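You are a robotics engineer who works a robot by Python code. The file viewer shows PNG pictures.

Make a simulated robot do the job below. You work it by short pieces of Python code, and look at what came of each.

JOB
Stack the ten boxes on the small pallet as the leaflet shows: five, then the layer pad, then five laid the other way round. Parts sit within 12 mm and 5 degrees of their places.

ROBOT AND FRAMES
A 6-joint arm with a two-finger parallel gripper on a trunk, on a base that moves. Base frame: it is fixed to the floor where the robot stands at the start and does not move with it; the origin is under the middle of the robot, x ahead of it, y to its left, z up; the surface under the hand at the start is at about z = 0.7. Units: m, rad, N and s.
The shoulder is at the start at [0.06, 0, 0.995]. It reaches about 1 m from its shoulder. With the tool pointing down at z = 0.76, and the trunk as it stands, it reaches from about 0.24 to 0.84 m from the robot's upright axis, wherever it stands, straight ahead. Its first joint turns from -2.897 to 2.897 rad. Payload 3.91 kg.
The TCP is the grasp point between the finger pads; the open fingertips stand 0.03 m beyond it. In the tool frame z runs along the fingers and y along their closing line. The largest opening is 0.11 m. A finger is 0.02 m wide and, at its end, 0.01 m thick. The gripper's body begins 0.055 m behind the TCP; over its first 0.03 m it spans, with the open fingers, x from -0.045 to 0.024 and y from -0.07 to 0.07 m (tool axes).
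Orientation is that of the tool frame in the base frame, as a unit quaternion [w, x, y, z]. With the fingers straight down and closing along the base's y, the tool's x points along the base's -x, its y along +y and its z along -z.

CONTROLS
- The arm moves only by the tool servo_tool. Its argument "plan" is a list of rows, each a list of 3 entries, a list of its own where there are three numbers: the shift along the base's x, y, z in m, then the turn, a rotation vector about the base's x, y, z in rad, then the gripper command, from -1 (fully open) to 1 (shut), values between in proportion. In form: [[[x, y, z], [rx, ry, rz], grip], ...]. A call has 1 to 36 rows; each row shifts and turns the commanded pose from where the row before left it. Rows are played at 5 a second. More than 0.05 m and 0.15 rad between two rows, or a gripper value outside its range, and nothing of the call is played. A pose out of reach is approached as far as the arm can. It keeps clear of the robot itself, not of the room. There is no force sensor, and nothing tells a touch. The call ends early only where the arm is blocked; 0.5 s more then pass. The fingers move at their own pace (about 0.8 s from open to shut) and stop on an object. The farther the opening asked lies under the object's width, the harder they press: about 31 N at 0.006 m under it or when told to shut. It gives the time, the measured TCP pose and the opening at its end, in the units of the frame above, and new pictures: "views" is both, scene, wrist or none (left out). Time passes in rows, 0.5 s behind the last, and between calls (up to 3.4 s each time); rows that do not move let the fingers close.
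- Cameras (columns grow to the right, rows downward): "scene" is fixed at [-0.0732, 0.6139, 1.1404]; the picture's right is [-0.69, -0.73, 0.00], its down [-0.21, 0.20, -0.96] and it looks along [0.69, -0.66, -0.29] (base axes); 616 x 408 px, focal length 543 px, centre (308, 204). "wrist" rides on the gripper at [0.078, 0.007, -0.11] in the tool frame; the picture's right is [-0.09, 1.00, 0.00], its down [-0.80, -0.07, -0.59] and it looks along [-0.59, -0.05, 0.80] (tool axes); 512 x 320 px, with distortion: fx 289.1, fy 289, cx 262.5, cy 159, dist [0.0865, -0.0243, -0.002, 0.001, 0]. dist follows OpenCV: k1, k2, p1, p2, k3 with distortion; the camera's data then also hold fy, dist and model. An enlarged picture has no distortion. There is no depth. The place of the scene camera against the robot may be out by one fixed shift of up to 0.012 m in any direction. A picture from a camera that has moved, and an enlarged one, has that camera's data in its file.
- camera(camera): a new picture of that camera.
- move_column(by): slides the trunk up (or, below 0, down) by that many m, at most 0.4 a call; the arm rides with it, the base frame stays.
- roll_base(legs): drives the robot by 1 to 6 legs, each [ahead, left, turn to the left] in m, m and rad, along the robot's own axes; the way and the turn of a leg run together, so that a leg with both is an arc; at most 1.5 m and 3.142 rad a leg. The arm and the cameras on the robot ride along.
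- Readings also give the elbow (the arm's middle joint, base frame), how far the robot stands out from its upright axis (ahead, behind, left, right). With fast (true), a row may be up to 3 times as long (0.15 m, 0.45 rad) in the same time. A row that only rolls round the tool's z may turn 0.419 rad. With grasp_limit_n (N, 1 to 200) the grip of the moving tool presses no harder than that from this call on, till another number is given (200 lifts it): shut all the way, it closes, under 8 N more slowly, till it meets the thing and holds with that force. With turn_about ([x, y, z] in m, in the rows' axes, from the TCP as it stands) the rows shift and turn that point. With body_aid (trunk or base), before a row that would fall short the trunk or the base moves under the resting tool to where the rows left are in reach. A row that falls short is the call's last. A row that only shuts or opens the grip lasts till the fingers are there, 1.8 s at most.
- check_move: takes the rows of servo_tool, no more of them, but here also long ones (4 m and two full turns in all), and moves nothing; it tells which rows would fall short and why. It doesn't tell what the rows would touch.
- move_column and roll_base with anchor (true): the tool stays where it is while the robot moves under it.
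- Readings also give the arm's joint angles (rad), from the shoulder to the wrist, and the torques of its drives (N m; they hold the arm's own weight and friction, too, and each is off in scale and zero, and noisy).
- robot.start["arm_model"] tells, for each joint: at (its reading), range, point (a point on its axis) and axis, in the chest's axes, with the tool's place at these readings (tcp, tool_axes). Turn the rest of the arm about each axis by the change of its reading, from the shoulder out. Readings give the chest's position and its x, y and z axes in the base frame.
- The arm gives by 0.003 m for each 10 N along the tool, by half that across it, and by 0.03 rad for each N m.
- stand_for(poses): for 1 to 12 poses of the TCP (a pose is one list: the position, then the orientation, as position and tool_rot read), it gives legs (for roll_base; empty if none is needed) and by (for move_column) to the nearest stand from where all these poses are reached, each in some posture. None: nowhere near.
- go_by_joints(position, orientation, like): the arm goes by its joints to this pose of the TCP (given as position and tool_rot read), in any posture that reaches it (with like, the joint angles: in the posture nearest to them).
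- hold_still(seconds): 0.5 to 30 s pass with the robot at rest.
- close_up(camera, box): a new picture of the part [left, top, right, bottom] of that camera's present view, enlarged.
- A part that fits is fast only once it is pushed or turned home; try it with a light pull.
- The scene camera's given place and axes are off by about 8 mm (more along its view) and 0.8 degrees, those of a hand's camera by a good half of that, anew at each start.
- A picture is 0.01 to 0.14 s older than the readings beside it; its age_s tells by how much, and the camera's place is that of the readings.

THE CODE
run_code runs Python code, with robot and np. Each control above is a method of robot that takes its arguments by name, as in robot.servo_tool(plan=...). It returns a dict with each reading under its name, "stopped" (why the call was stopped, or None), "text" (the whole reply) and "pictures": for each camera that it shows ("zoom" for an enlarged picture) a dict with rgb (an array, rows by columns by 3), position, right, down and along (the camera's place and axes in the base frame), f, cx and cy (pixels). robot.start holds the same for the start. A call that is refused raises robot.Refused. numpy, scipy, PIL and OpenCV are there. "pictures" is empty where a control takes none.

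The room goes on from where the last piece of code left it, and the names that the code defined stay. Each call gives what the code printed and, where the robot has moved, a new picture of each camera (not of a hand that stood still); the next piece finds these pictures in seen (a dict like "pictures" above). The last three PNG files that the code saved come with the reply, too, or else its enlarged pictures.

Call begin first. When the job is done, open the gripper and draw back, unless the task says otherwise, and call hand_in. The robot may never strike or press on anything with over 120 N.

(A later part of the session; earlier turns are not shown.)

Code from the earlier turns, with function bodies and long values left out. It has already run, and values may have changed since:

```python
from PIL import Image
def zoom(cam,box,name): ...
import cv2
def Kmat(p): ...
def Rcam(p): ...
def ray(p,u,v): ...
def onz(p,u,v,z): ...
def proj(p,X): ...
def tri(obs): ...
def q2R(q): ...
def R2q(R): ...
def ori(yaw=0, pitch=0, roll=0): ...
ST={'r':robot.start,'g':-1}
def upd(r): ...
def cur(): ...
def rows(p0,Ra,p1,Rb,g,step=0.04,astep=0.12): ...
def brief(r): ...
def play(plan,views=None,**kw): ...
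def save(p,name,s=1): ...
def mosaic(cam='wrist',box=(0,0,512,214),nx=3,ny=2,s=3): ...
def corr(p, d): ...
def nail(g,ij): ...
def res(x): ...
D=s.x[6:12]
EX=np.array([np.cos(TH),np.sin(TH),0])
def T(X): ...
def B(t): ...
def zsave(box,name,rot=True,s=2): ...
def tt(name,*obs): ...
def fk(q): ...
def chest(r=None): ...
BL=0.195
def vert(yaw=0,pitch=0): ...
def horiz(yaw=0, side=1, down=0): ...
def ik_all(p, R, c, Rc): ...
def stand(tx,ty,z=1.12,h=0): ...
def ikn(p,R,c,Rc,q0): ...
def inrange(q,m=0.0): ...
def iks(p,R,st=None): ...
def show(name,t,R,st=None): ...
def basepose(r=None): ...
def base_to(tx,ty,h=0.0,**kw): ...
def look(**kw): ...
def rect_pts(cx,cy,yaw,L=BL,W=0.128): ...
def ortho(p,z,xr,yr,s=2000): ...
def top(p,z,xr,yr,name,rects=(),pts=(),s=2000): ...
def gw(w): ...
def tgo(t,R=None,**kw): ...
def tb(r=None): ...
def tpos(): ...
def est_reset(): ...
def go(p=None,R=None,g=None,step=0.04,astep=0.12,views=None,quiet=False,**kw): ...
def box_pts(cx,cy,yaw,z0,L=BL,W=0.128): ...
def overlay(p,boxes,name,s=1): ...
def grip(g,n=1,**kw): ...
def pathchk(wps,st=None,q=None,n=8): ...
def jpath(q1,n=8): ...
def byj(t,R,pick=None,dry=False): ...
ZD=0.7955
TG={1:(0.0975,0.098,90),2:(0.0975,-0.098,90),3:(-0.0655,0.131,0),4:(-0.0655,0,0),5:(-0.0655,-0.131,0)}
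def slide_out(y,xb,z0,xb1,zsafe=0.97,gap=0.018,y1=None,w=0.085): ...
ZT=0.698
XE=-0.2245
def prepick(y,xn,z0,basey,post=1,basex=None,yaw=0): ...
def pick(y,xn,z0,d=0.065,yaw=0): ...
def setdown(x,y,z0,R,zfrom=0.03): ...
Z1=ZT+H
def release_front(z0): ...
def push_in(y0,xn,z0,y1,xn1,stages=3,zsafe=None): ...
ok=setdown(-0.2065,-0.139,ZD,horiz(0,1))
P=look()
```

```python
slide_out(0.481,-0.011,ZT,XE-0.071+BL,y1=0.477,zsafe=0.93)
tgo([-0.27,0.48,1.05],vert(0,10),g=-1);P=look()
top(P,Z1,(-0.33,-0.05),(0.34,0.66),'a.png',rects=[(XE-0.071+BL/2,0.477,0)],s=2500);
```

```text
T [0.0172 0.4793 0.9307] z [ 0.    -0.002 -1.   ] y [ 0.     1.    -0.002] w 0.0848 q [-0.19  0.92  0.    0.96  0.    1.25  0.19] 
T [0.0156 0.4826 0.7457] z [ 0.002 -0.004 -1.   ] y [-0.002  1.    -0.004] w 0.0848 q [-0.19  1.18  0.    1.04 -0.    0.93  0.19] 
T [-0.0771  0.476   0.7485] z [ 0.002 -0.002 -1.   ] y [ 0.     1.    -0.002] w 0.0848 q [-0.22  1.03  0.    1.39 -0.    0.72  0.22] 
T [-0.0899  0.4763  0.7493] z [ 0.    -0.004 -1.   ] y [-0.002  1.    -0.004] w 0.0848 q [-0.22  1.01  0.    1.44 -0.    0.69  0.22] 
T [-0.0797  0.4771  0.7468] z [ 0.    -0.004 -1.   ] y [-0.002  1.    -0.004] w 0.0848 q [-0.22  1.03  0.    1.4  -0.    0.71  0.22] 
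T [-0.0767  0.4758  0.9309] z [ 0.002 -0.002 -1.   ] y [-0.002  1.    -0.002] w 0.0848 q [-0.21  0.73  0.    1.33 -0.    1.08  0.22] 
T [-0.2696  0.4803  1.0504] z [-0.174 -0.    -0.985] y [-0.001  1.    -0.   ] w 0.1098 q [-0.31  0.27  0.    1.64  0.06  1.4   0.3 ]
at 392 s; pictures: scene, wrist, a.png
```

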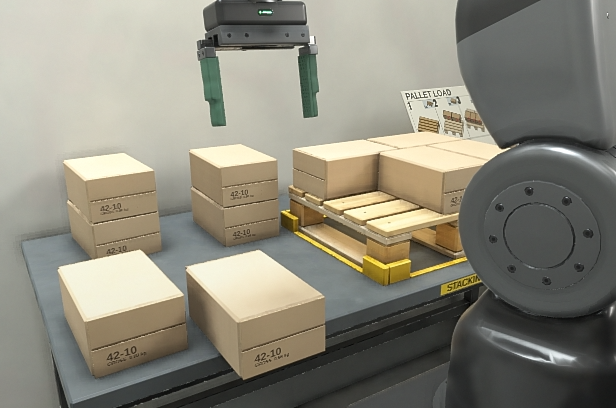

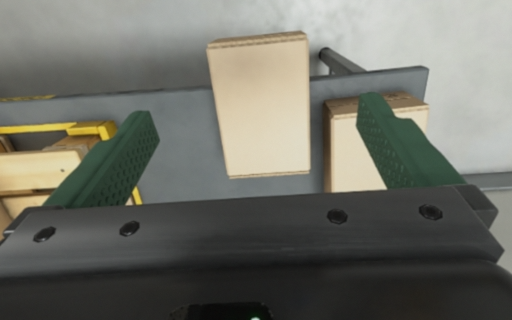

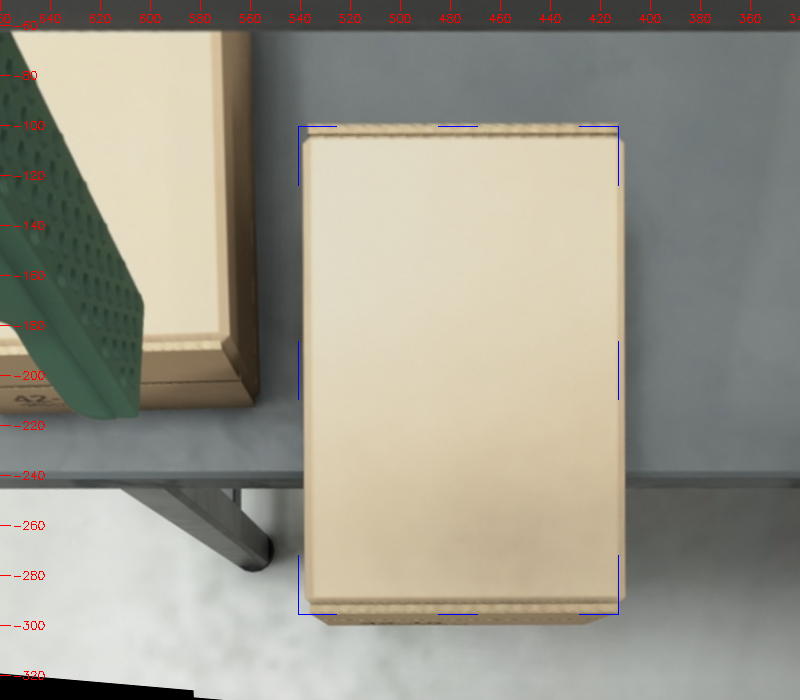

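```python
tgo([-0.22,0.48,1.10],vert(0,0))
P=prepick(0.4745,-0.295,ZT,0.38,post=2,basex=-0.91)
```

```text
T [-0.2186  0.4813  1.0999] z [-0.002  0.004 -1.   ] y [-0.002  1.     0.004] w 0.1098 q [-0.3   0.26  0.    1.51  0.    1.38  0.3 ] 
base (array([-0.9088,  0.381 ]), 0.010048834520891753) None
  joint path min [-0.4468  0.4439  0.9895] max [-0.3424  0.5428  1.1   ]
T [-0.3793  0.4741  1.0192] z [ 1.     0.008 -0.004] y [ 0.004 -0.004  1.   ] w 0.1098 q [-0.52  0.58  0.    2.1   0.57 -1.18  1.33] 
  [-0.35, 0.4745, 0.7404999999999999] [-0.48  1.46  0.    1.78  0.49 -1.66  1.62] elbow [-0.48  0.58  1.09] j6 [-0.555  0.474  0.74 ]
  [-0.26, 0.4745, 0.7404999999999999] [-0.38  1.42  0.    1.59  0.39 -1.45  1.52] elbow [-0.46  0.54  1.11] j6 [-0.465  0.474  0.74 ]
T [-0.3505  0.4747  0.7389] z [ 1.    -0.004  0.006] y [-0.006  0.001  1.   ] w 0.1098 q [-0.49  1.47  0.    1.78  0.5  -1.67  1.62]
at 400 s; pictures: scene, wrist, a.png
```

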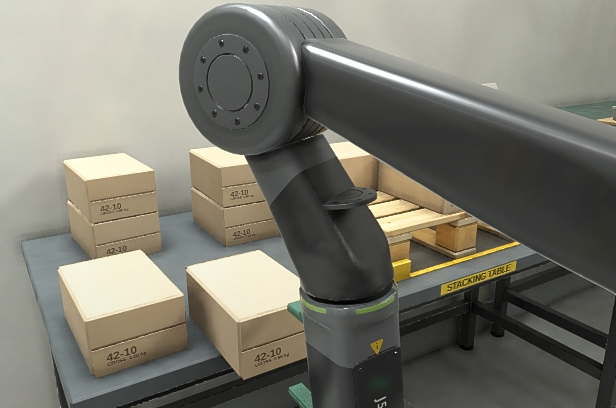

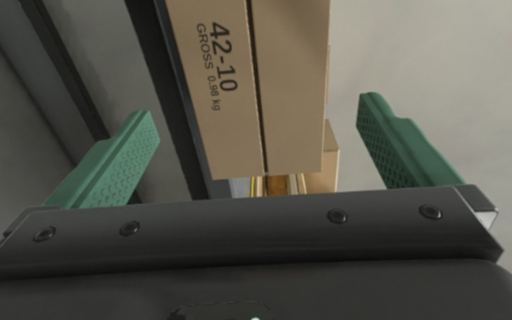

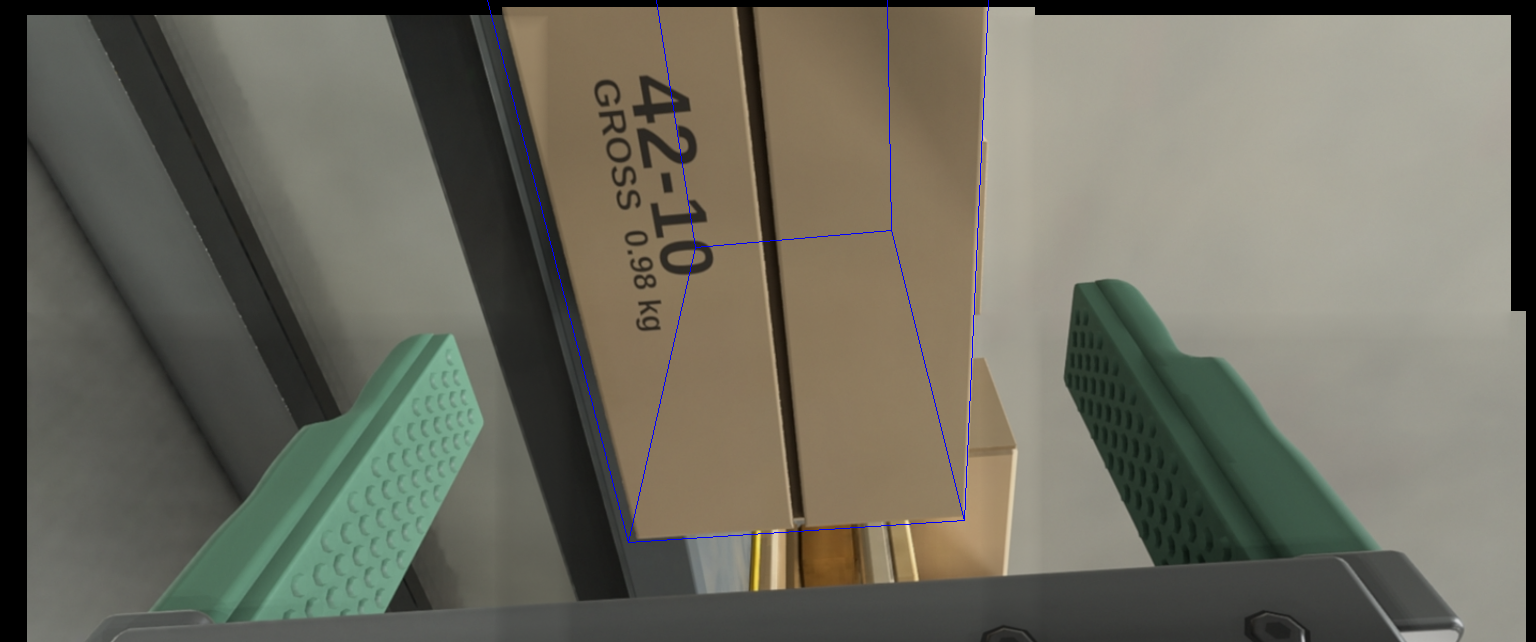

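```python
pick(0.474,-0.295,ZT,d=0.064)
tgo([-0.262,0.474,0.98],horiz(0,1),step=0.02)
r=base_to(-0.89,0.04);tb()
tgo([-0.2065,0.139,0.95],horiz(0,1),step=0.02)
ok=setdown(-0.2065,0.139,ZD,horiz(0,1));print(ok)
assert ok
release_front(ZD)
tgo([-0.24,0.12,1.13],vert(0,5));P=look()
top(P,.8805,(-0.27,0.0),(-0.12,0.24),'a.png',rects=[(-0.2405+BL/2,0.139,0),TG[4]],s=2500);
```

```text
T [-0.261   0.4731  0.7403] z [ 1.    -0.004  0.004] y [-0.004  0.002  1.   ] w 0.1098 q [-0.38  1.42  0.    1.58  0.4  -1.45  1.52] 
T [-0.2617  0.4743  0.7412] z [ 1.    -0.004  0.001] y [-0.001  0.003  1.   ] w 0.0836 q [-0.38  1.42  0.    1.59  0.39 -1.45  1.52] 
T [-0.2606  0.4732  0.766 ] z [ 1.    -0.004 -0.006] y [0.006 0.005 1.   ] w 0.0838 q [-0.38  1.36  0.    1.63  0.4  -1.42  1.51] 
T [-0.2615  0.4742  0.7678] z [ 1.    -0.001 -0.003] y [ 0.003 -0.001  1.   ] w 0.0838 q [-0.38  1.35  0.    1.63  0.4  -1.43  1.51] 
[0.68, -29.23, -0.19, -3.83, -0.31, -3.75, -0.14]
T [-0.2622  0.4753  0.9806] z [ 1.    -0.003  0.007] y [-0.007 -0.002  1.   ] w 0.0838 q [-0.38  0.8   0.    1.81  0.44 -1.09  1.35] 
base (array([-0.8912,  0.0406]), 0.011048834520891754) None
T [-0.2436  0.1346  0.9807] z [1.    0.002 0.008] y [-0.008 -0.001  1.   ] w 0.0838 q [-0.38  0.8   0.    1.81  0.44 -1.09  1.35] 
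T [-0.2072  0.1393  0.9483] z [ 1.    -0.     0.002] y [-0.002 -0.002  1.   ] w 0.0838 q [-0.36  0.91  0.    1.7   0.42 -1.08  1.36] 
T [-0.2072  0.1392  0.8688] z [ 1.    -0.     0.002] y [-0.002 -0.002  1.   ] w 0.0838 q [-0.36  1.11  0.    1.66  0.4  -1.22  1.43] 
T [-0.2066  0.1401  0.8426] z [ 1.    -0.     0.002] y [-0.002 -0.002  1.   ] w 0.0838 q [-0.36  1.17  0.    1.63  0.39 -1.26  1.45] 
T [-0.2065  0.1404  0.8397] z [ 1.    -0.     0.002] y [-0.002 -0.002  1.   ] w 0.0838 q [-0.36  1.18  0.    1.63  0.39 -1.26  1.45] 
   dz 0.001 wrist torque change 0.11 j2 -0.94
T [-0.2059  0.1378  0.8367] z [1.    0.002 0.002] y [-0.002  0.004  1.   ] w 0.0838 q [-0.36  1.18  0.    1.62  0.39 -1.26  1.44] 
   dz -0.001 wrist torque change 1.1 j2 2.34
T [-0.2062  0.1379  0.8365] z [1.    0.001 0.005] y [-0.005  0.004  1.   ] w 0.0837 q [-0.36  1.19  0.    1.62  0.39 -1.27  1.44] 
   dz -0.003 wrist torque change 2.54 j2 6.1
True
T [-0.2054  0.14    0.8341] z [ 1.    -0.001 -0.002] y [0.002 0.007 1.   ] w 0.1095 q [-0.36  1.19  0.    1.62  0.39 -1.26  1.44] 
T [-0.3006  0.1378  0.8403] z [ 1.    -0.001 -0.002] y [0.002 0.007 1.   ] w 0.1095 q [-0.45  1.18  0.    1.87  0.46 -1.48  1.52] 
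T [-0.3249  0.1369  1.0568] z [ 1.     0.001 -0.007] y [ 0.007 -0.002  1.   ] w 0.1095 q [-0.47  0.5   0.    1.99  0.58 -0.99  1.23] 
  joint path min [-0.3261  0.1379  1.0216] max [-0.2469  0.2337  1.12  ]
T [-0.2985  0.1374  1.1188] z [-0.09  -0.003 -0.996] y [ 0.     1.    -0.003] w 0.1095 q [-0.28  0.58  0.    1.    0.02  1.64  0.29] 
T [-0.2413  0.1202  1.1312] z [-0.087  0.003 -0.996] y [0.001 1.    0.003] w 0.1095 q [-0.22  0.72  0.    0.76  0.02  1.75  0.24]
at 427 s; pictures: scene, wrist, a.png
```

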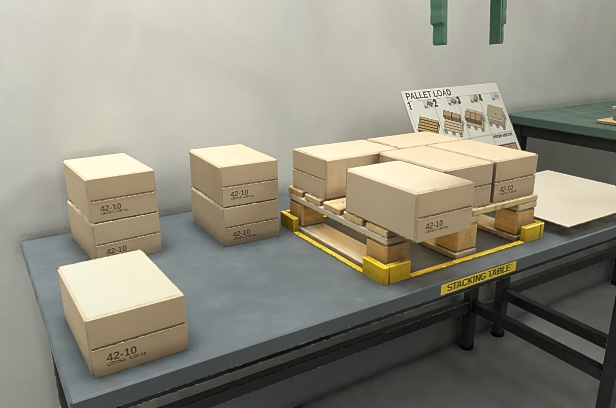

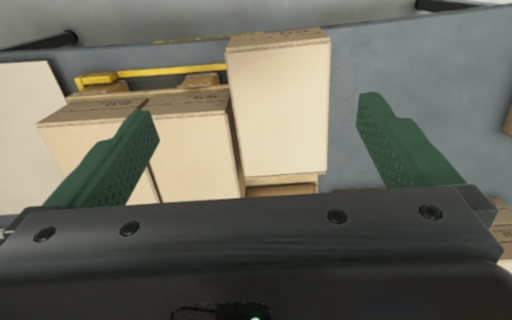

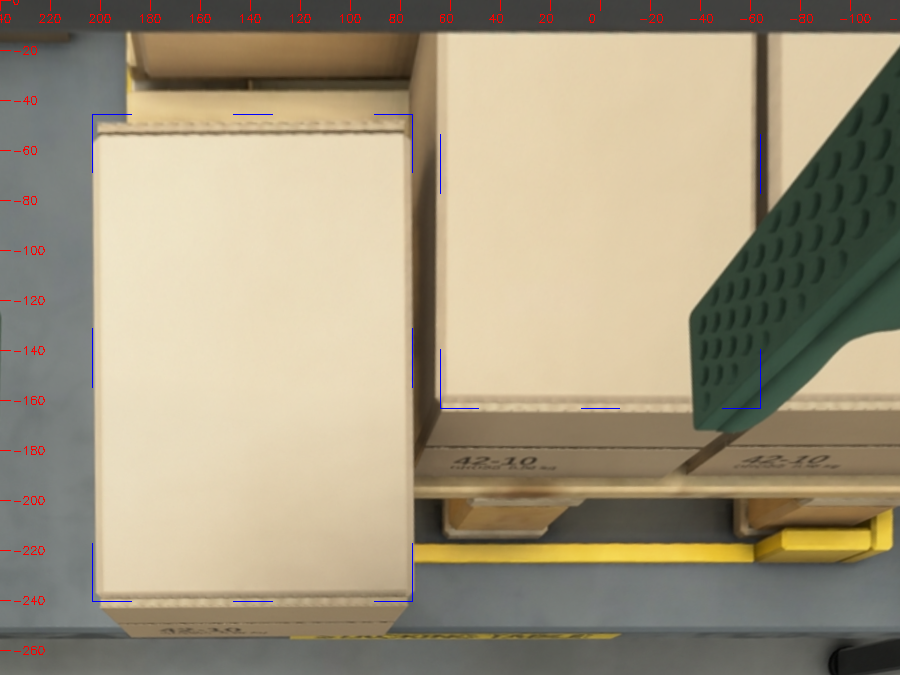

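```python
push_in(0.138,-0.243,ZD,0.1315,-0.164)
tgo([-0.3,0.1,1.15],vert(0,0),g=-1)
r=base_to(-0.64,0.1)
tgo([-0.1,0.03,1.22],vert(0,0))
tgo([0.0,0.0,1.24],vert(-175,25));P=look()
top(P,.8805,(-0.2,0.2),(-0.23,0.23),'a.png',rects=list(TG.values()),s=2500);
```

```text
T [-0.2744  0.1382  0.9634] z [ 0.002 -0.002 -1.   ] y [ 0.002  1.    -0.002] w 0.0845 q [-0.28  0.72  0.    1.24 -0.    1.18  0.29] 
T [-0.2733  0.1382  0.8442] z [ 0.002  0.    -1.   ] y [0. 1. 0.] w 0.0845 q [-0.28  0.89  0.    1.32 -0.    0.93  0.29] 
T [-0.2571  0.1378  0.8431] z [ 0.002  0.    -1.   ] y [0. 1. 0.] w 0.0845 q [-0.27  0.92  0.    1.26 -0.    0.96  0.28] 
T [-0.2301  0.1363  0.8449] z [ 0.    -0.002 -1.   ] y [ 0.     1.    -0.002] w 0.0845 q [-0.26  0.96  0.    1.16 -0.    1.02  0.26] 
    dtorque [ 0.4 -1.8 -0.  -1.4 -0.2 -0.4 -0. ]
T [-0.2061  0.134   0.8443] z [ 0.002 -0.002 -1.   ] y [ 0.     1.    -0.002] w 0.0845 q [-0.24  1.    0.    1.07 -0.    1.06  0.25] 
    dtorque [ 0.8 -0.7  0.  -1.6 -0.1 -0.5 -0. ]
T [-0.1818  0.1322  0.8444] z [-0.002  0.002 -1.   ] y [-0.002  1.     0.002] w 0.0845 q [-0.23  1.06  0.    0.96  0.    1.13  0.23] 
    dtorque [ 0.6 -1.9 -0.  -2.3 -0.3 -0.7  0. ]
T [-0.1738  0.1319  0.8435] z [-0.004  0.002 -1.   ] y [0.    1.    0.002] w 0.0845 q [-0.22  1.07  0.    0.93  0.    1.14  0.23] 
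    dtorque [ 0.9 -2.7 -0.  -3.2 -0.4 -0.8  0. ]
T [-0.1883  0.1313  0.8434] z [-0.006  0.003 -1.   ] y [-0.002  1.     0.003] w 0.0845 q [-0.23  1.04  0.    0.99  0.    1.11  0.24] 
T [-0.1901  0.1349  0.9657] z [-0.006  0.003 -1.   ] y [-0.002  1.     0.003] w 0.0845 q [-0.23  0.9   0.    0.9   0.    1.34  0.24] 
T [-0.2996  0.0982  1.1498] z [-0.     0.004 -1.   ] y [-0.002  1.     0.004] w 0.1096 q [-0.22  0.52  0.    1.02  0.    1.6   0.23] 
base (array([-0.6391,  0.1009]), 0.011048834520891754) None
T [-0.0991  0.0288  1.2224] z [-0.     0.004 -1.   ] y [-0.002  1.     0.004] w 0.1096 q [ 0.03  0.4   0.    0.99  0.    1.76 -0.02] 
T [ 0.0006 -0.0003  1.2379] z [ 0.421  0.04  -0.906] y [ 0.082 -0.997 -0.006] w 0.1096 q [0.1  0.44 0.   0.92 0.08 1.35 2.97]
at 450 s; pictures: scene, wrist, a.png
```

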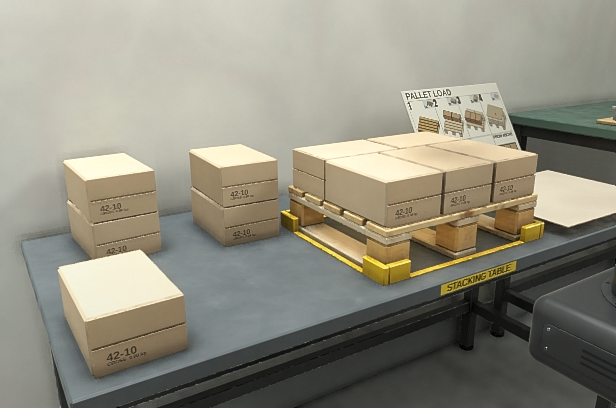

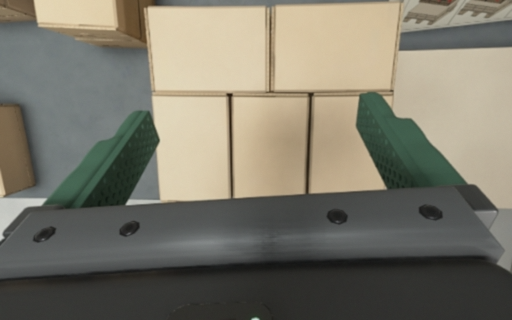

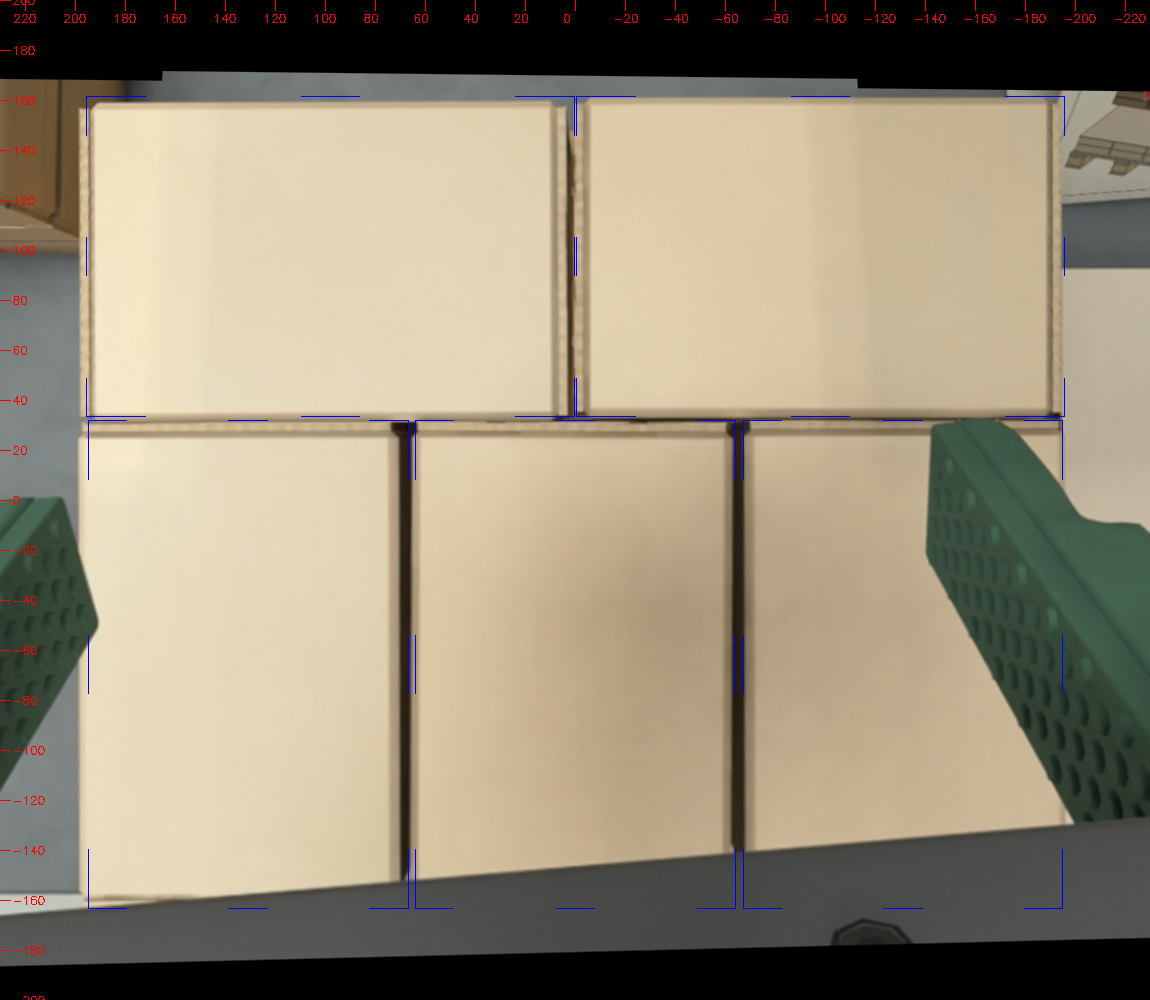

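```python
tgo([-0.1,0.03,1.22],vert(-90,0))
tgo([-0.15,0.1,1.22],vert(0,0))
r=base_to(-0.68,-0.40)
tgo([-0.17,-0.45,1.22],vert(0,10));PP=look()
top(PP,.727,(-0.26,0.16),(-0.72,-0.2),'a.png',rects=[(-0.05,-0.449,0,.327,.39)],s=2200);
```

```text
T [-0.1013  0.0301  1.219 ] z [ 0.003 -0.003 -1.   ] y [1.    0.005 0.003] w 0.1096 q [ 0.02  0.39  0.    1.   -0.    1.74  1.55] 
T [-0.1508  0.098   1.2199] z [-0.004 -0.002 -1.   ] y [ 0.     1.    -0.002] w 0.1096 q [-0.13  0.26  0.    1.16 -0.    1.72  0.14] 
base (array([-0.6881, -0.3957]), 0.011048834520891754) None
T [-0.1693 -0.4505  1.2206] z [-0.173  0.006 -0.985] y [-0.002  1.     0.006] w 0.1096 q [-0.01  0.41  0.    0.98  0.01  1.92  0.01]
at 461 s; pictures: scene, wrist, a.png
```

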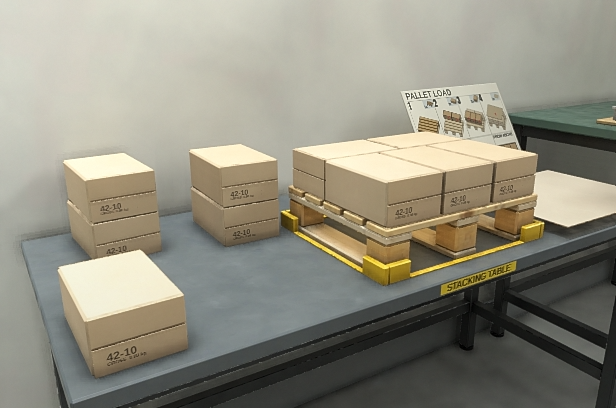

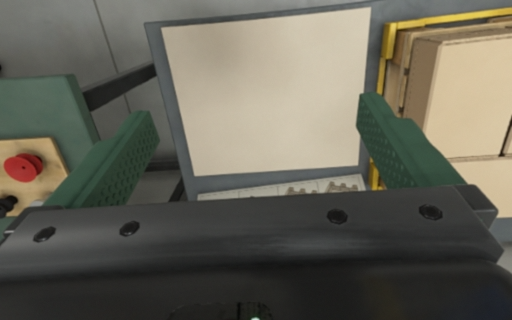

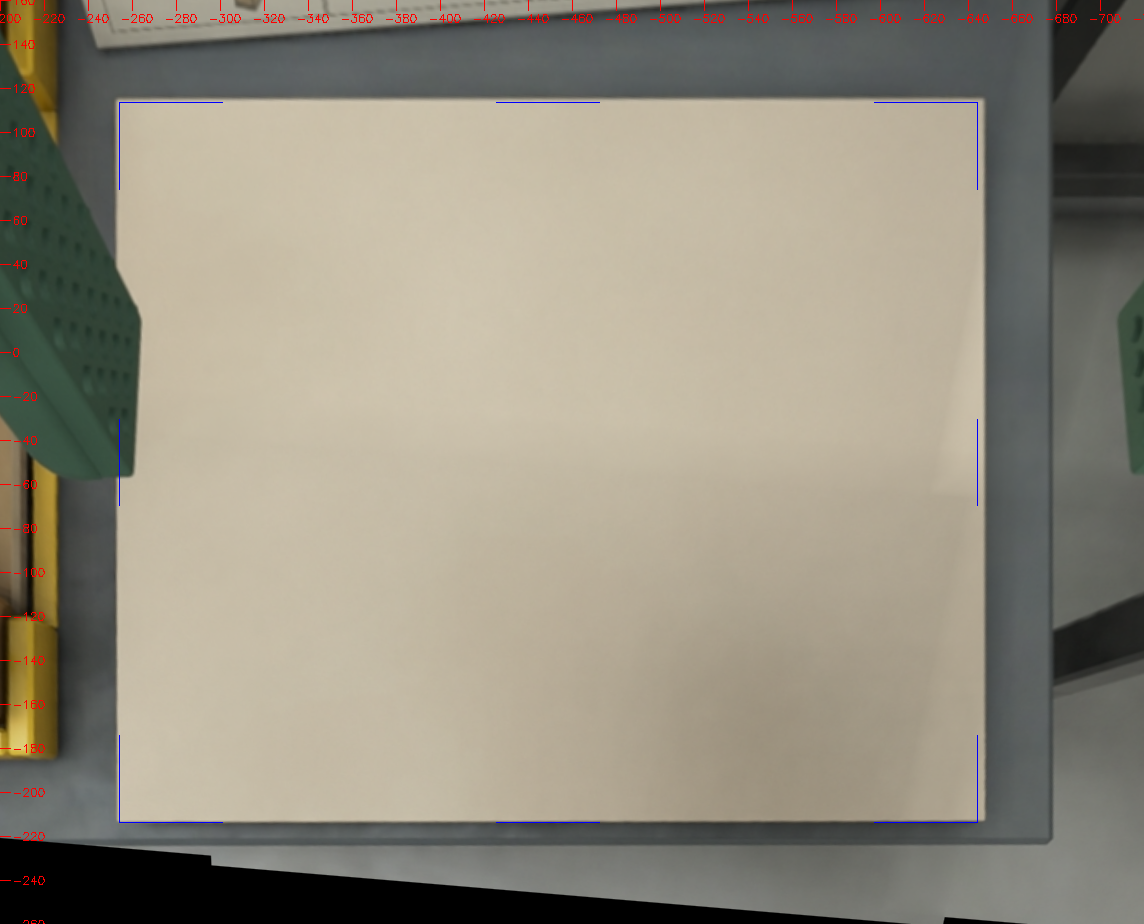

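```python
tgo([-0.22,-0.45,1.10],vert(0,0))
r=base_to(-0.90,-0.50)
byj([-0.36,-0.45,1.02],horiz(0,1),lambda q:q[5]<0)
pathchk([(tpos(),horiz(0,1)),([-0.30,-0.45,0.727],horiz(0,1)),([-0.2,-0.45,0.727],horiz(0,1))])
tgo([-0.30,-0.45,0.722],horiz(0,1),step=0.03,g=gw(0.06))
P=look()
def ovl(p,segs,name):
    im=p['rgb'].copy()
    for a,b in segs:
        pts=np.array([B(np.array(a)+(np.array(b)-np.array(a))*s) for s in np.linspace(0,1,21)])
        ok=((pts-p['position'])@p['along'])>0.02;uv=proj(p,pts[ok])
        for u,v in uv:
            if abs(u)<5000 and abs(v)<5000:cv2.circle(im,(int(round(u)),int(round(v))),1,(255,0,0),-1)
    Image.fromarray(im).save(name)
ovl(P,[([-0.2135,-0.3,0.727],[-0.2135,-0.647,0.727]),([-0.2225,-0.3,0.698],[-0.2225,-0.68,0.698])],'a.png')
```

```text
T [-0.2181 -0.4507  1.1003] z [-0.006 -0.001 -1.   ] y [ 0.004  1.    -0.001] w 0.1096 q [-0.02  0.26  0.    1.51 -0.    1.38  0.03] 
base (array([-0.8964, -0.4979]), 0.005048834520891776) None
  joint path min [-0.4304 -0.5512  0.9851] max [-0.3128 -0.4382  1.0974]
T [-0.3603 -0.4493  1.0193] z [ 1.     0.004 -0.   ] y [0. 0. 1.] w 0.1096 q [-0.38  0.58  0.    2.15  0.41 -1.2   1.41] 
  [-0.3, -0.45, 0.727] [-0.32  1.49  0.    1.73  0.33 -1.64  1.59] elbow [-0.43 -0.36  1.08] j6 [-0.505 -0.45   0.727]
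  [-0.2, -0.45, 0.727] [-0.25  1.46  0.    1.48  0.26 -1.38  1.52] elbow [-0.43 -0.39  1.09] j6 [-0.405 -0.45   0.727]
T [-0.301  -0.4492  0.723 ] z [ 1.    -0.008 -0.001] y [0.001 0.001 1.   ] w 0.0602 q [-0.33  1.5   0.    1.72  0.34 -1.64  1.6 ]
at 470 s; pictures: scene, wrist, a.png
```

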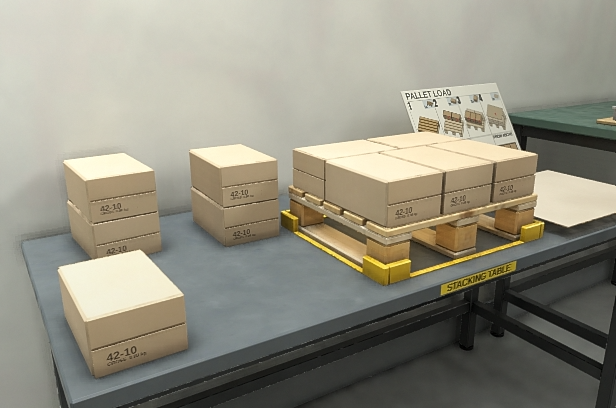

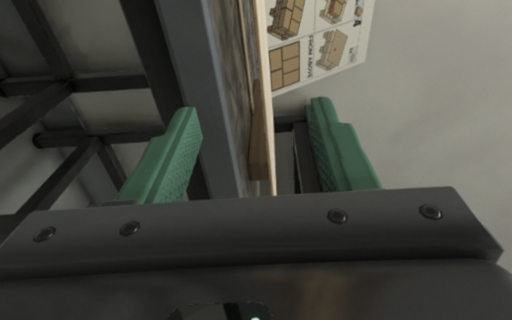

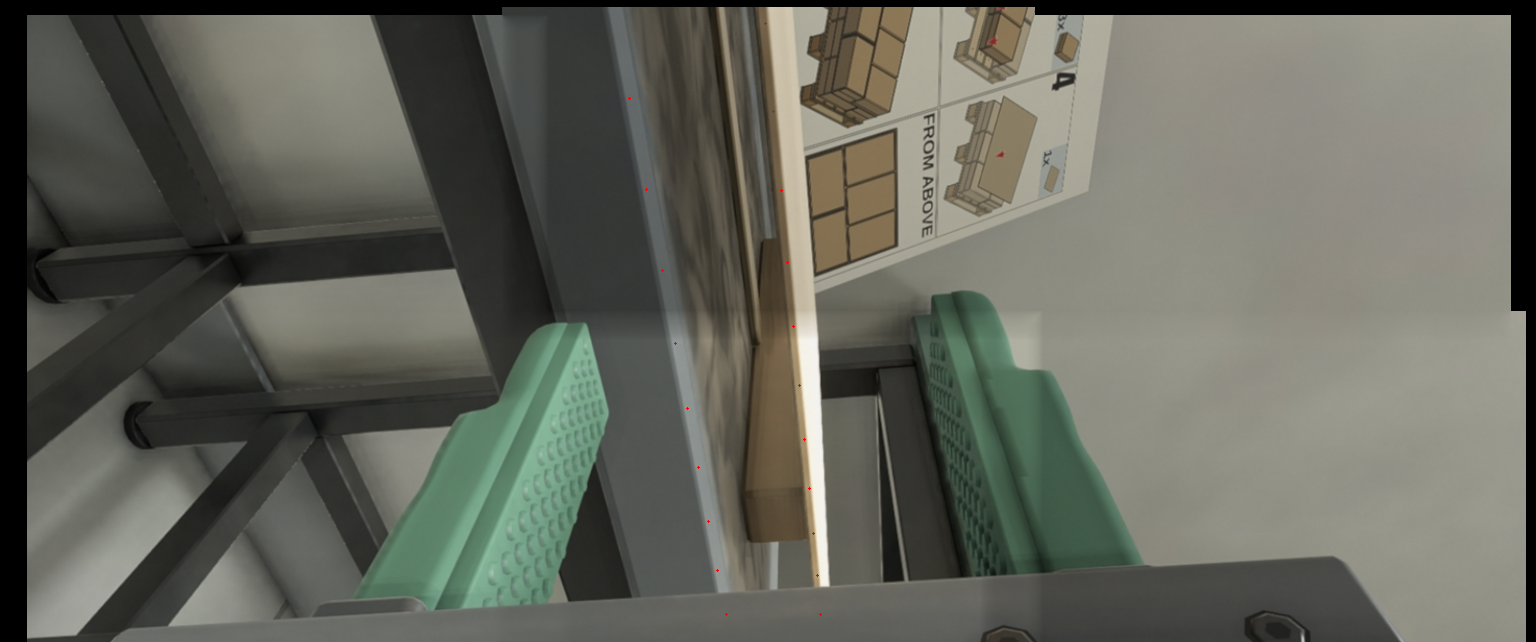

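```python
def onx(p,u,v,x):
    d=ray(p,u,v);o=np.array(p['position']);return T(o+d*(x-T(o)[0])/(d@EX))
print(T(P['position']))
Z=corr(robot.close_up(camera='wrist',box=[220,90,300,140])['pictures']['zoom'],D)
save(Z,'a.png',2)
for z in (0.722,0.724,0.726,0.728,0.73):
    print(z,2*proj(Z,B([-0.2135,-0.51,z])))
for uv in [(756,345),(722,60),(744,495),(750,541),(762,240)]:print(uv,T(onz(P,*uv,ZT)))
for uv in [(683,408),(693,408)]:print(onx(P,*uv,-0.2235))
```

```text
[-0.4126 -0.3721  0.7353]
0.722 [[540.634  745.4771]]
0.724 [[571.1369 743.3256]]
0.726 [[601.6682 741.1721]]
0.728 [[632.2278 739.0166]]
0.73 [[662.8159 736.8591]]
(756, 345) [-0.008  -0.5873  0.698 ]
(722, 60) [-0.0018 -0.4509  0.698 ]
(744, 495) [-0.1402 -0.5835  0.698 ]
(750, 541) [-0.143  -0.6054  0.698 ]
(762, 240) [ 0.1241 -0.5826  0.698 ]
[-0.2235 -0.4892  0.6971]
[-0.2235 -0.4894  0.6997]
at 470 s; pictures: a.png
```

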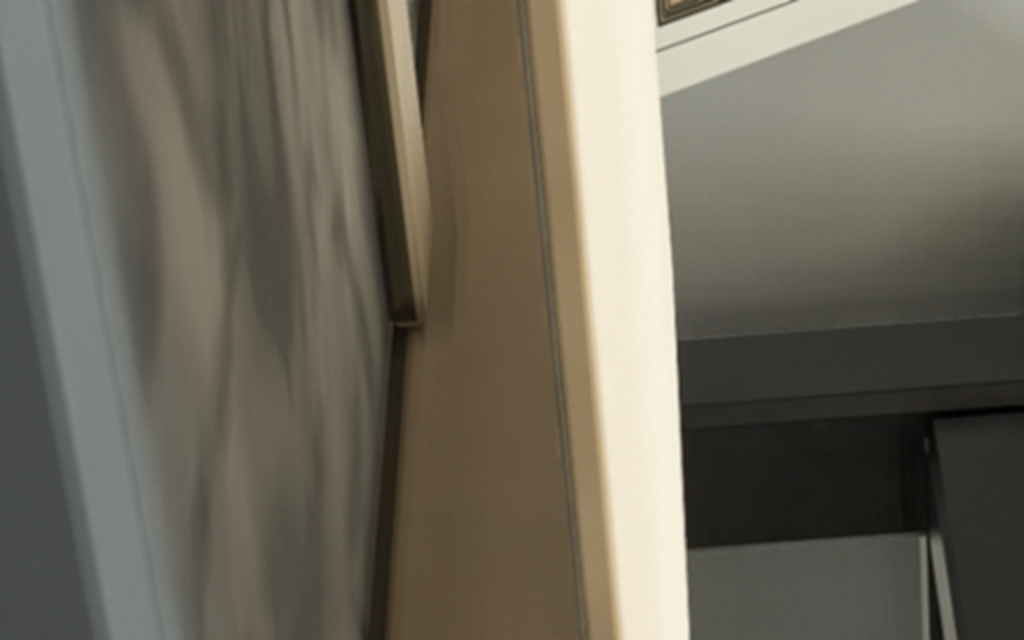

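```python
tgo([-0.27,-0.45,0.7305],horiz(0,1),step=0.01,g=gw(0.02))
tgo([-0.25,-0.45,0.7305],horiz(0,1),step=0.007)
tgo([-0.24,-0.45,0.7305],horiz(0,1),step=0.005)
Z=corr(robot.close_up(camera='wrist',box=[170,80,350,192])['pictures']['zoom'],D)
save(Z,'a.png',2)
```

```text
T [-0.27   -0.4516  0.731 ] z [ 1.    -0.008 -0.001] y [0.001 0.001 1.   ] w 0.0205 q [-0.3   1.46  0.    1.67  0.3  -1.56  1.56] 
T [-0.2504 -0.4495  0.73  ] z [ 1.     0.002 -0.002] y [0.002 0.    1.   ] w 0.0205 q [-0.28  1.45  0.    1.62  0.28 -1.51  1.55] 
T [-0.2396 -0.4522  0.7309] z [ 1.     0.002 -0.002] y [0.002 0.    1.   ] w 0.0205 q [-0.27  1.45  0.    1.6   0.27 -1.48  1.54]
at 474 s; pictures: scene, wrist, a.png
```

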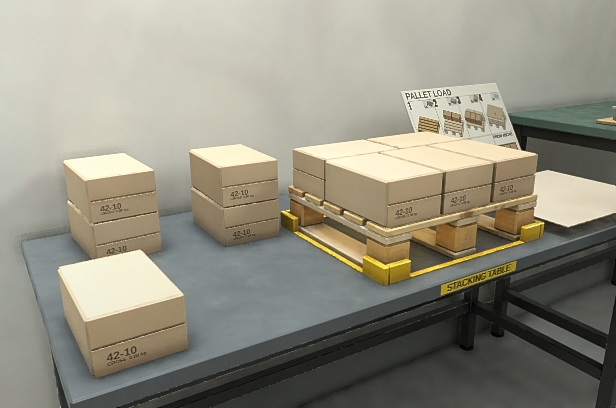

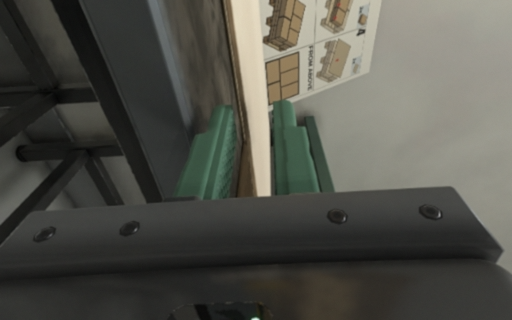

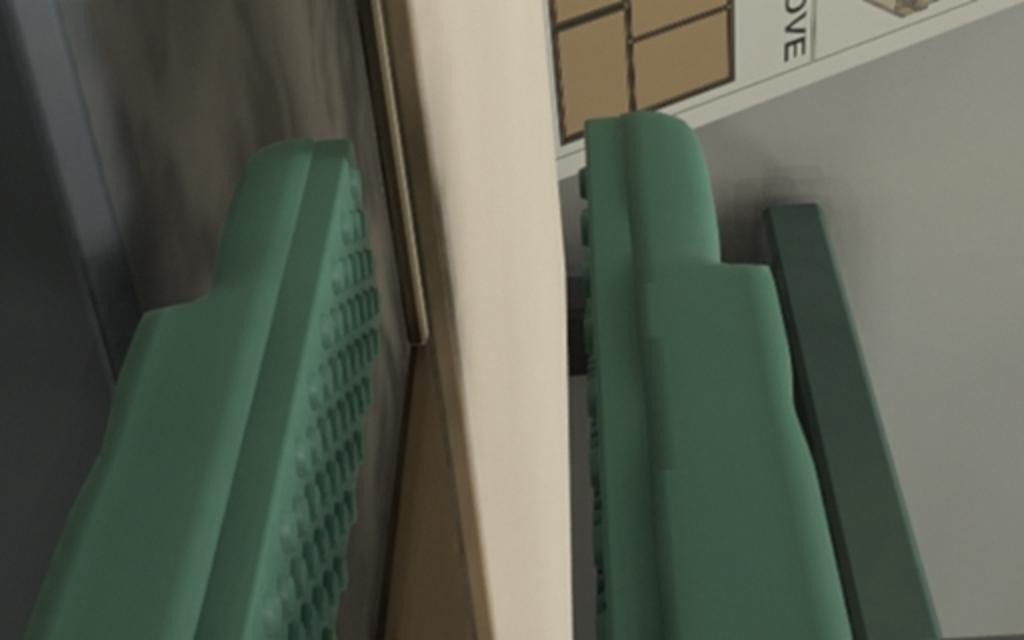

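```python
tgo([-0.1985,-0.45,0.7305],horiz(0,1),step=0.007);print(ST['r']['joint torques'])
tgo([-0.1985,-0.45,0.729],horiz(0,1),g=gw(0.010))
grip(1,2)
tgo([-0.1985,-0.45,0.76],horiz(0,1),step=0.006);print(ST['r']['joint torques'])
s1=zoom('scene',[480,130,616,250],'a.png')
```

```text
T [-0.1958 -0.4505  0.7299] z [ 1.     0.002 -0.002] y [0.002 0.    1.   ] w 0.0205 q [-0.24  1.45  0.    1.48  0.25 -1.37  1.52] 
[-0.25, -24.05, -0.3, -2.29, 0.01, -1.24, -0.12]
T [-0.1984 -0.4498  0.7293] z [1.    0.003 0.   ] y [-0.    -0.005  1.   ] w 0.0102 q [-0.25  1.45  0.    1.48  0.25 -1.38  1.52] 
T [-0.1977 -0.45    0.7306] z [ 1.     0.004 -0.002] y [ 0.002 -0.004  1.   ] w 0.0021 q [-0.25  1.45  0.    1.49  0.25 -1.37  1.52] 
T [-0.1984 -0.4486  0.7584] z [1.    0.003 0.003] y [-0.003  0.001  1.   ] w 0.0021 q [-0.25  1.38  0.    1.53  0.26 -1.35  1.51] 
[0.17, -24.31, -0.17, -2.99, 0.03, -1.32, -0.17]
at 479 s; pictures: scene, wrist, a.png
```

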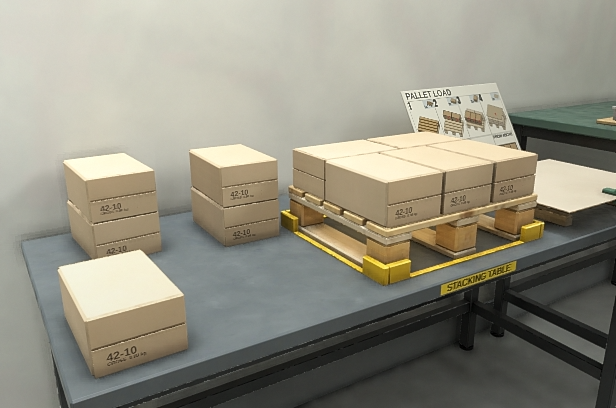

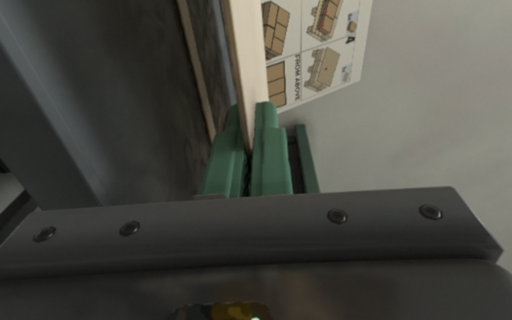

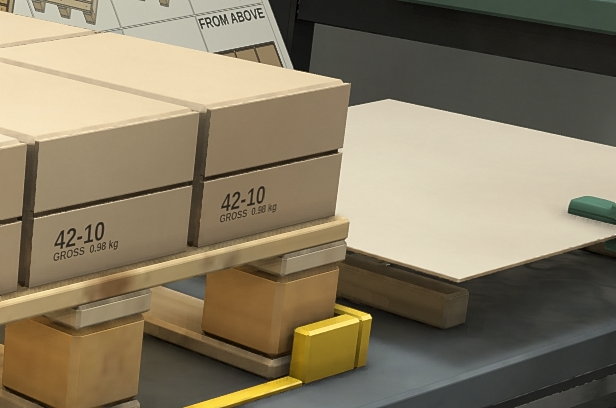

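```python
tgo([-0.205,-0.45,0.94],horiz(0,1),step=0.02)
r=base_to(-0.90,-0.05);tb()
tgo([-0.1995,0.0,0.92],horiz(0,1),step=0.012)
tgo([-0.1995,0.0,0.890],horiz(0,1),step=0.008)
s1=zoom('scene',[270,110,570,260],'a.png')
```

```text
T [-0.2046 -0.4509  0.9419] z [ 1.    -0.006 -0.002] y [0.002 0.002 1.   ] w 0.0021 q [-0.25  0.93  0.    1.72  0.3  -1.1   1.43] 
base (array([-0.8999, -0.0452]), -0.00195116547910823) None
T [-0.2069  0.0004  0.9412] z [ 1.    -0.009 -0.003] y [ 0.003 -0.001  1.   ] w 0.0021 q [-0.25  0.93  0.    1.72  0.29 -1.1   1.44] 
T [-0.2008 -0.0006  0.9191] z [ 1.    -0.     0.002] y [-0.002  0.004  1.   ] w 0.0021 q [-0.24  0.99  0.    1.7   0.27 -1.14  1.45] 
T [-0.1992 -0.0001  0.8896] z [1.    0.001 0.003] y [-0.003 -0.001  1.   ] w 0.0021 q [-0.24  1.06  0.    1.68  0.26 -1.18  1.47]
at 486 s; pictures: scene, wrist, a.png
```

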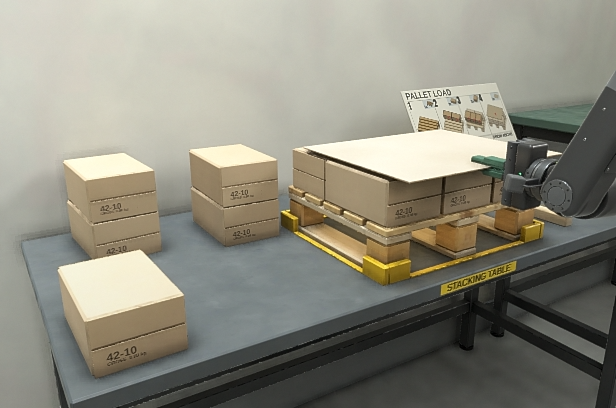

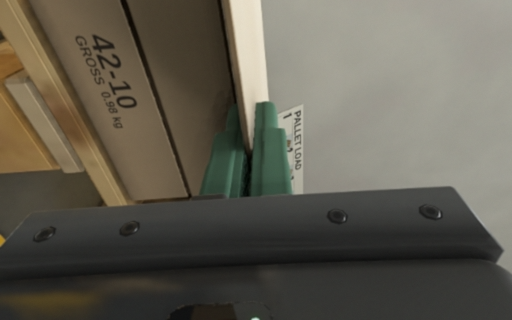

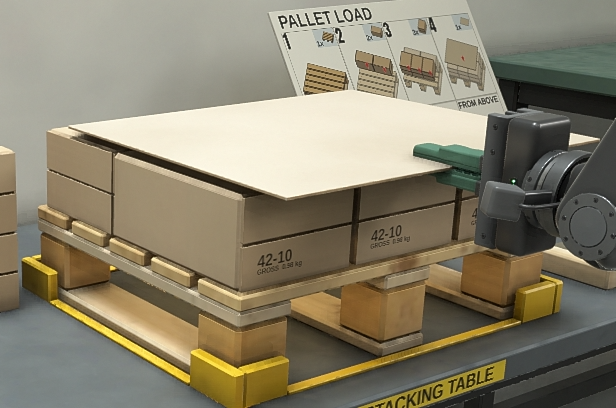

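```python
tgo([-0.1995,0.0,0.8835],horiz(0,1),step=0.003)
grip(gw(0.03),3)
tgo([-0.275,0.0,0.8835],horiz(0,1),step=0.012)
tgo([-0.32,0.0,1.08],horiz(0,1),step=0.035,g=-1)
byj([-0.30,0,1.14],vert(0,5))
r=base_to(-0.72,-0.05)
tgo([-0.19,0.0,1.26],vert(0,3));P=look()
ZP=0.8832
top(P,ZP,(-0.25,0.17),(-0.23,0.23),'a.png',rects=[(-0.05,0,0,.328,.394)],s=2200);
```

```text
T [-0.1988 -0.0009  0.8856] z [ 1.    -0.     0.004] y [-0.004 -0.     1.   ] w 0.0021 q [-0.24  1.08  0.    1.67  0.26 -1.2   1.47] 
T [-0.1993 -0.0009  0.8858] z [ 1.    -0.     0.002] y [-0.002 -0.     1.   ] w 0.0301 q [-0.24  1.08  0.    1.68  0.26 -1.19  1.47] 
T [-0.2757  0.0003  0.8848] z [ 1. -0. -0.] y [0. 0. 1.] w 0.0301 q [-0.29  1.05  0.    1.89  0.3  -1.38  1.51] 
T [-0.321  -0.0004  1.0804] z [ 1.     0.001 -0.005] y [0.005 0.004 1.   ] w 0.11 q [-0.32  0.44  0.    2.01  0.41 -0.91  1.31] 
  joint path min [-0.3213  0.      1.0418] max [-0.2364  0.068   1.14  ]
T [-0.2995  0.0001  1.1401] z [-0.082 -0.001 -0.997] y [-0.002  1.    -0.001] w 0.11 q [-0.19  0.57  0.    0.96  0.02  1.69  0.19] 
base (array([-0.7243, -0.051 ]), 0.0010488345208917726) None
T [-0.192  -0.0003  1.2581] z [-0.052 -0.001 -0.999] y [ 0.     1.    -0.001] w 0.11 q [-0.23  0.4   0.    0.89  0.01  1.91  0.24]
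at 499 s; pictures: scene, wrist, a.png
```

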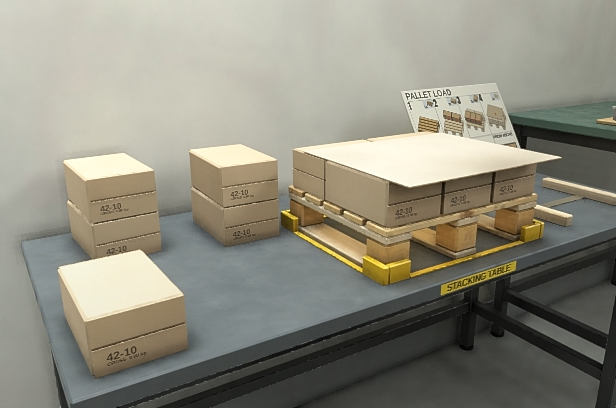

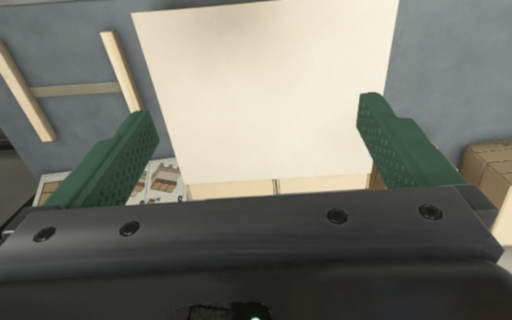

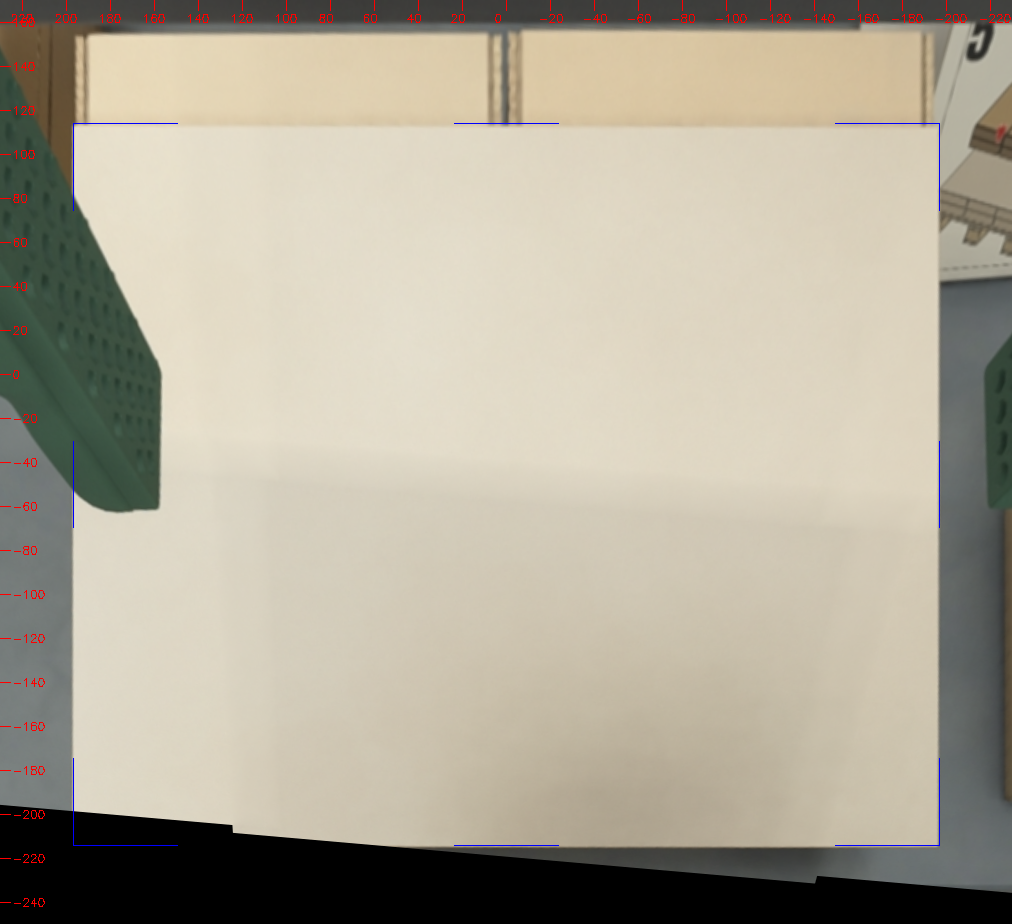

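```python
tgo([-0.245,0,0.98],vert(0),g=-1)
tgo([-0.245,0,0.897],vert(0),step=0.02)
tgo([-0.185,0,0.897],vert(0),step=0.006)
tgo([-0.1765,0,0.897],vert(0),step=0.003)
tgo([-0.2,0,0.897],vert(0),step=0.012)
tgo([-0.2,0,1.0],vert(0))
tgo([-0.15,0.0,1.26],vert(0,3));P=look()
top(P,ZP,(-0.2,0.2),(-0.23,0.23),'a.png',rects=[(0,0,0,.328,.394)],s=2200);
s1=zoom('scene',[270,110,570,260],'b.png')
```

```text
T [-0.2417 -0.0009  0.9807] z [-0.004  0.002 -1.   ] y [0.    1.    0.002] w 0.11 q [-0.26  0.42  0.    1.67  0.    1.06  0.26] 
T [-0.2458  0.0002  0.8965] z [-0.002 -0.004 -1.   ] y [ 0.     1.    -0.004] w 0.11 q [-0.27  0.56  0.    1.77 -0.    0.82  0.28] 
T [-0.1846 -0.0012  0.8973] z [ 0.002  0.004 -1.   ] y [0.    1.    0.004] w 0.11 q [-0.23  0.66  0.    1.58  0.    0.9   0.23] 
T [-0.1762  0.0019  0.8969] z [ 0.002  0.004 -1.   ] y [0.    1.    0.004] w 0.11 q [-0.23  0.67  0.    1.56  0.    0.91  0.23] 
T [-0.2009  0.0004  0.897 ] z [ 0.    -0.004 -1.   ] y [ 0.002  1.    -0.004] w 0.11 q [-0.25  0.63  0.    1.63 -0.    0.88  0.25] 
T [-0.2005  0.0012  0.9996] z [-0.002 -0.004 -1.   ] y [ 0.     1.    -0.004] w 0.11 q [-0.24  0.48  0.    1.52 -0.    1.14  0.25] 
T [-0.1478  0.0009  1.2613] z [-0.054  0.    -0.999] y [0.002 1.    0.   ] w 0.11 q [-0.21  0.51  0.    0.72  0.01  1.96  0.22]
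at 510 s; pictures: scene, wrist, a.png, b.png
```

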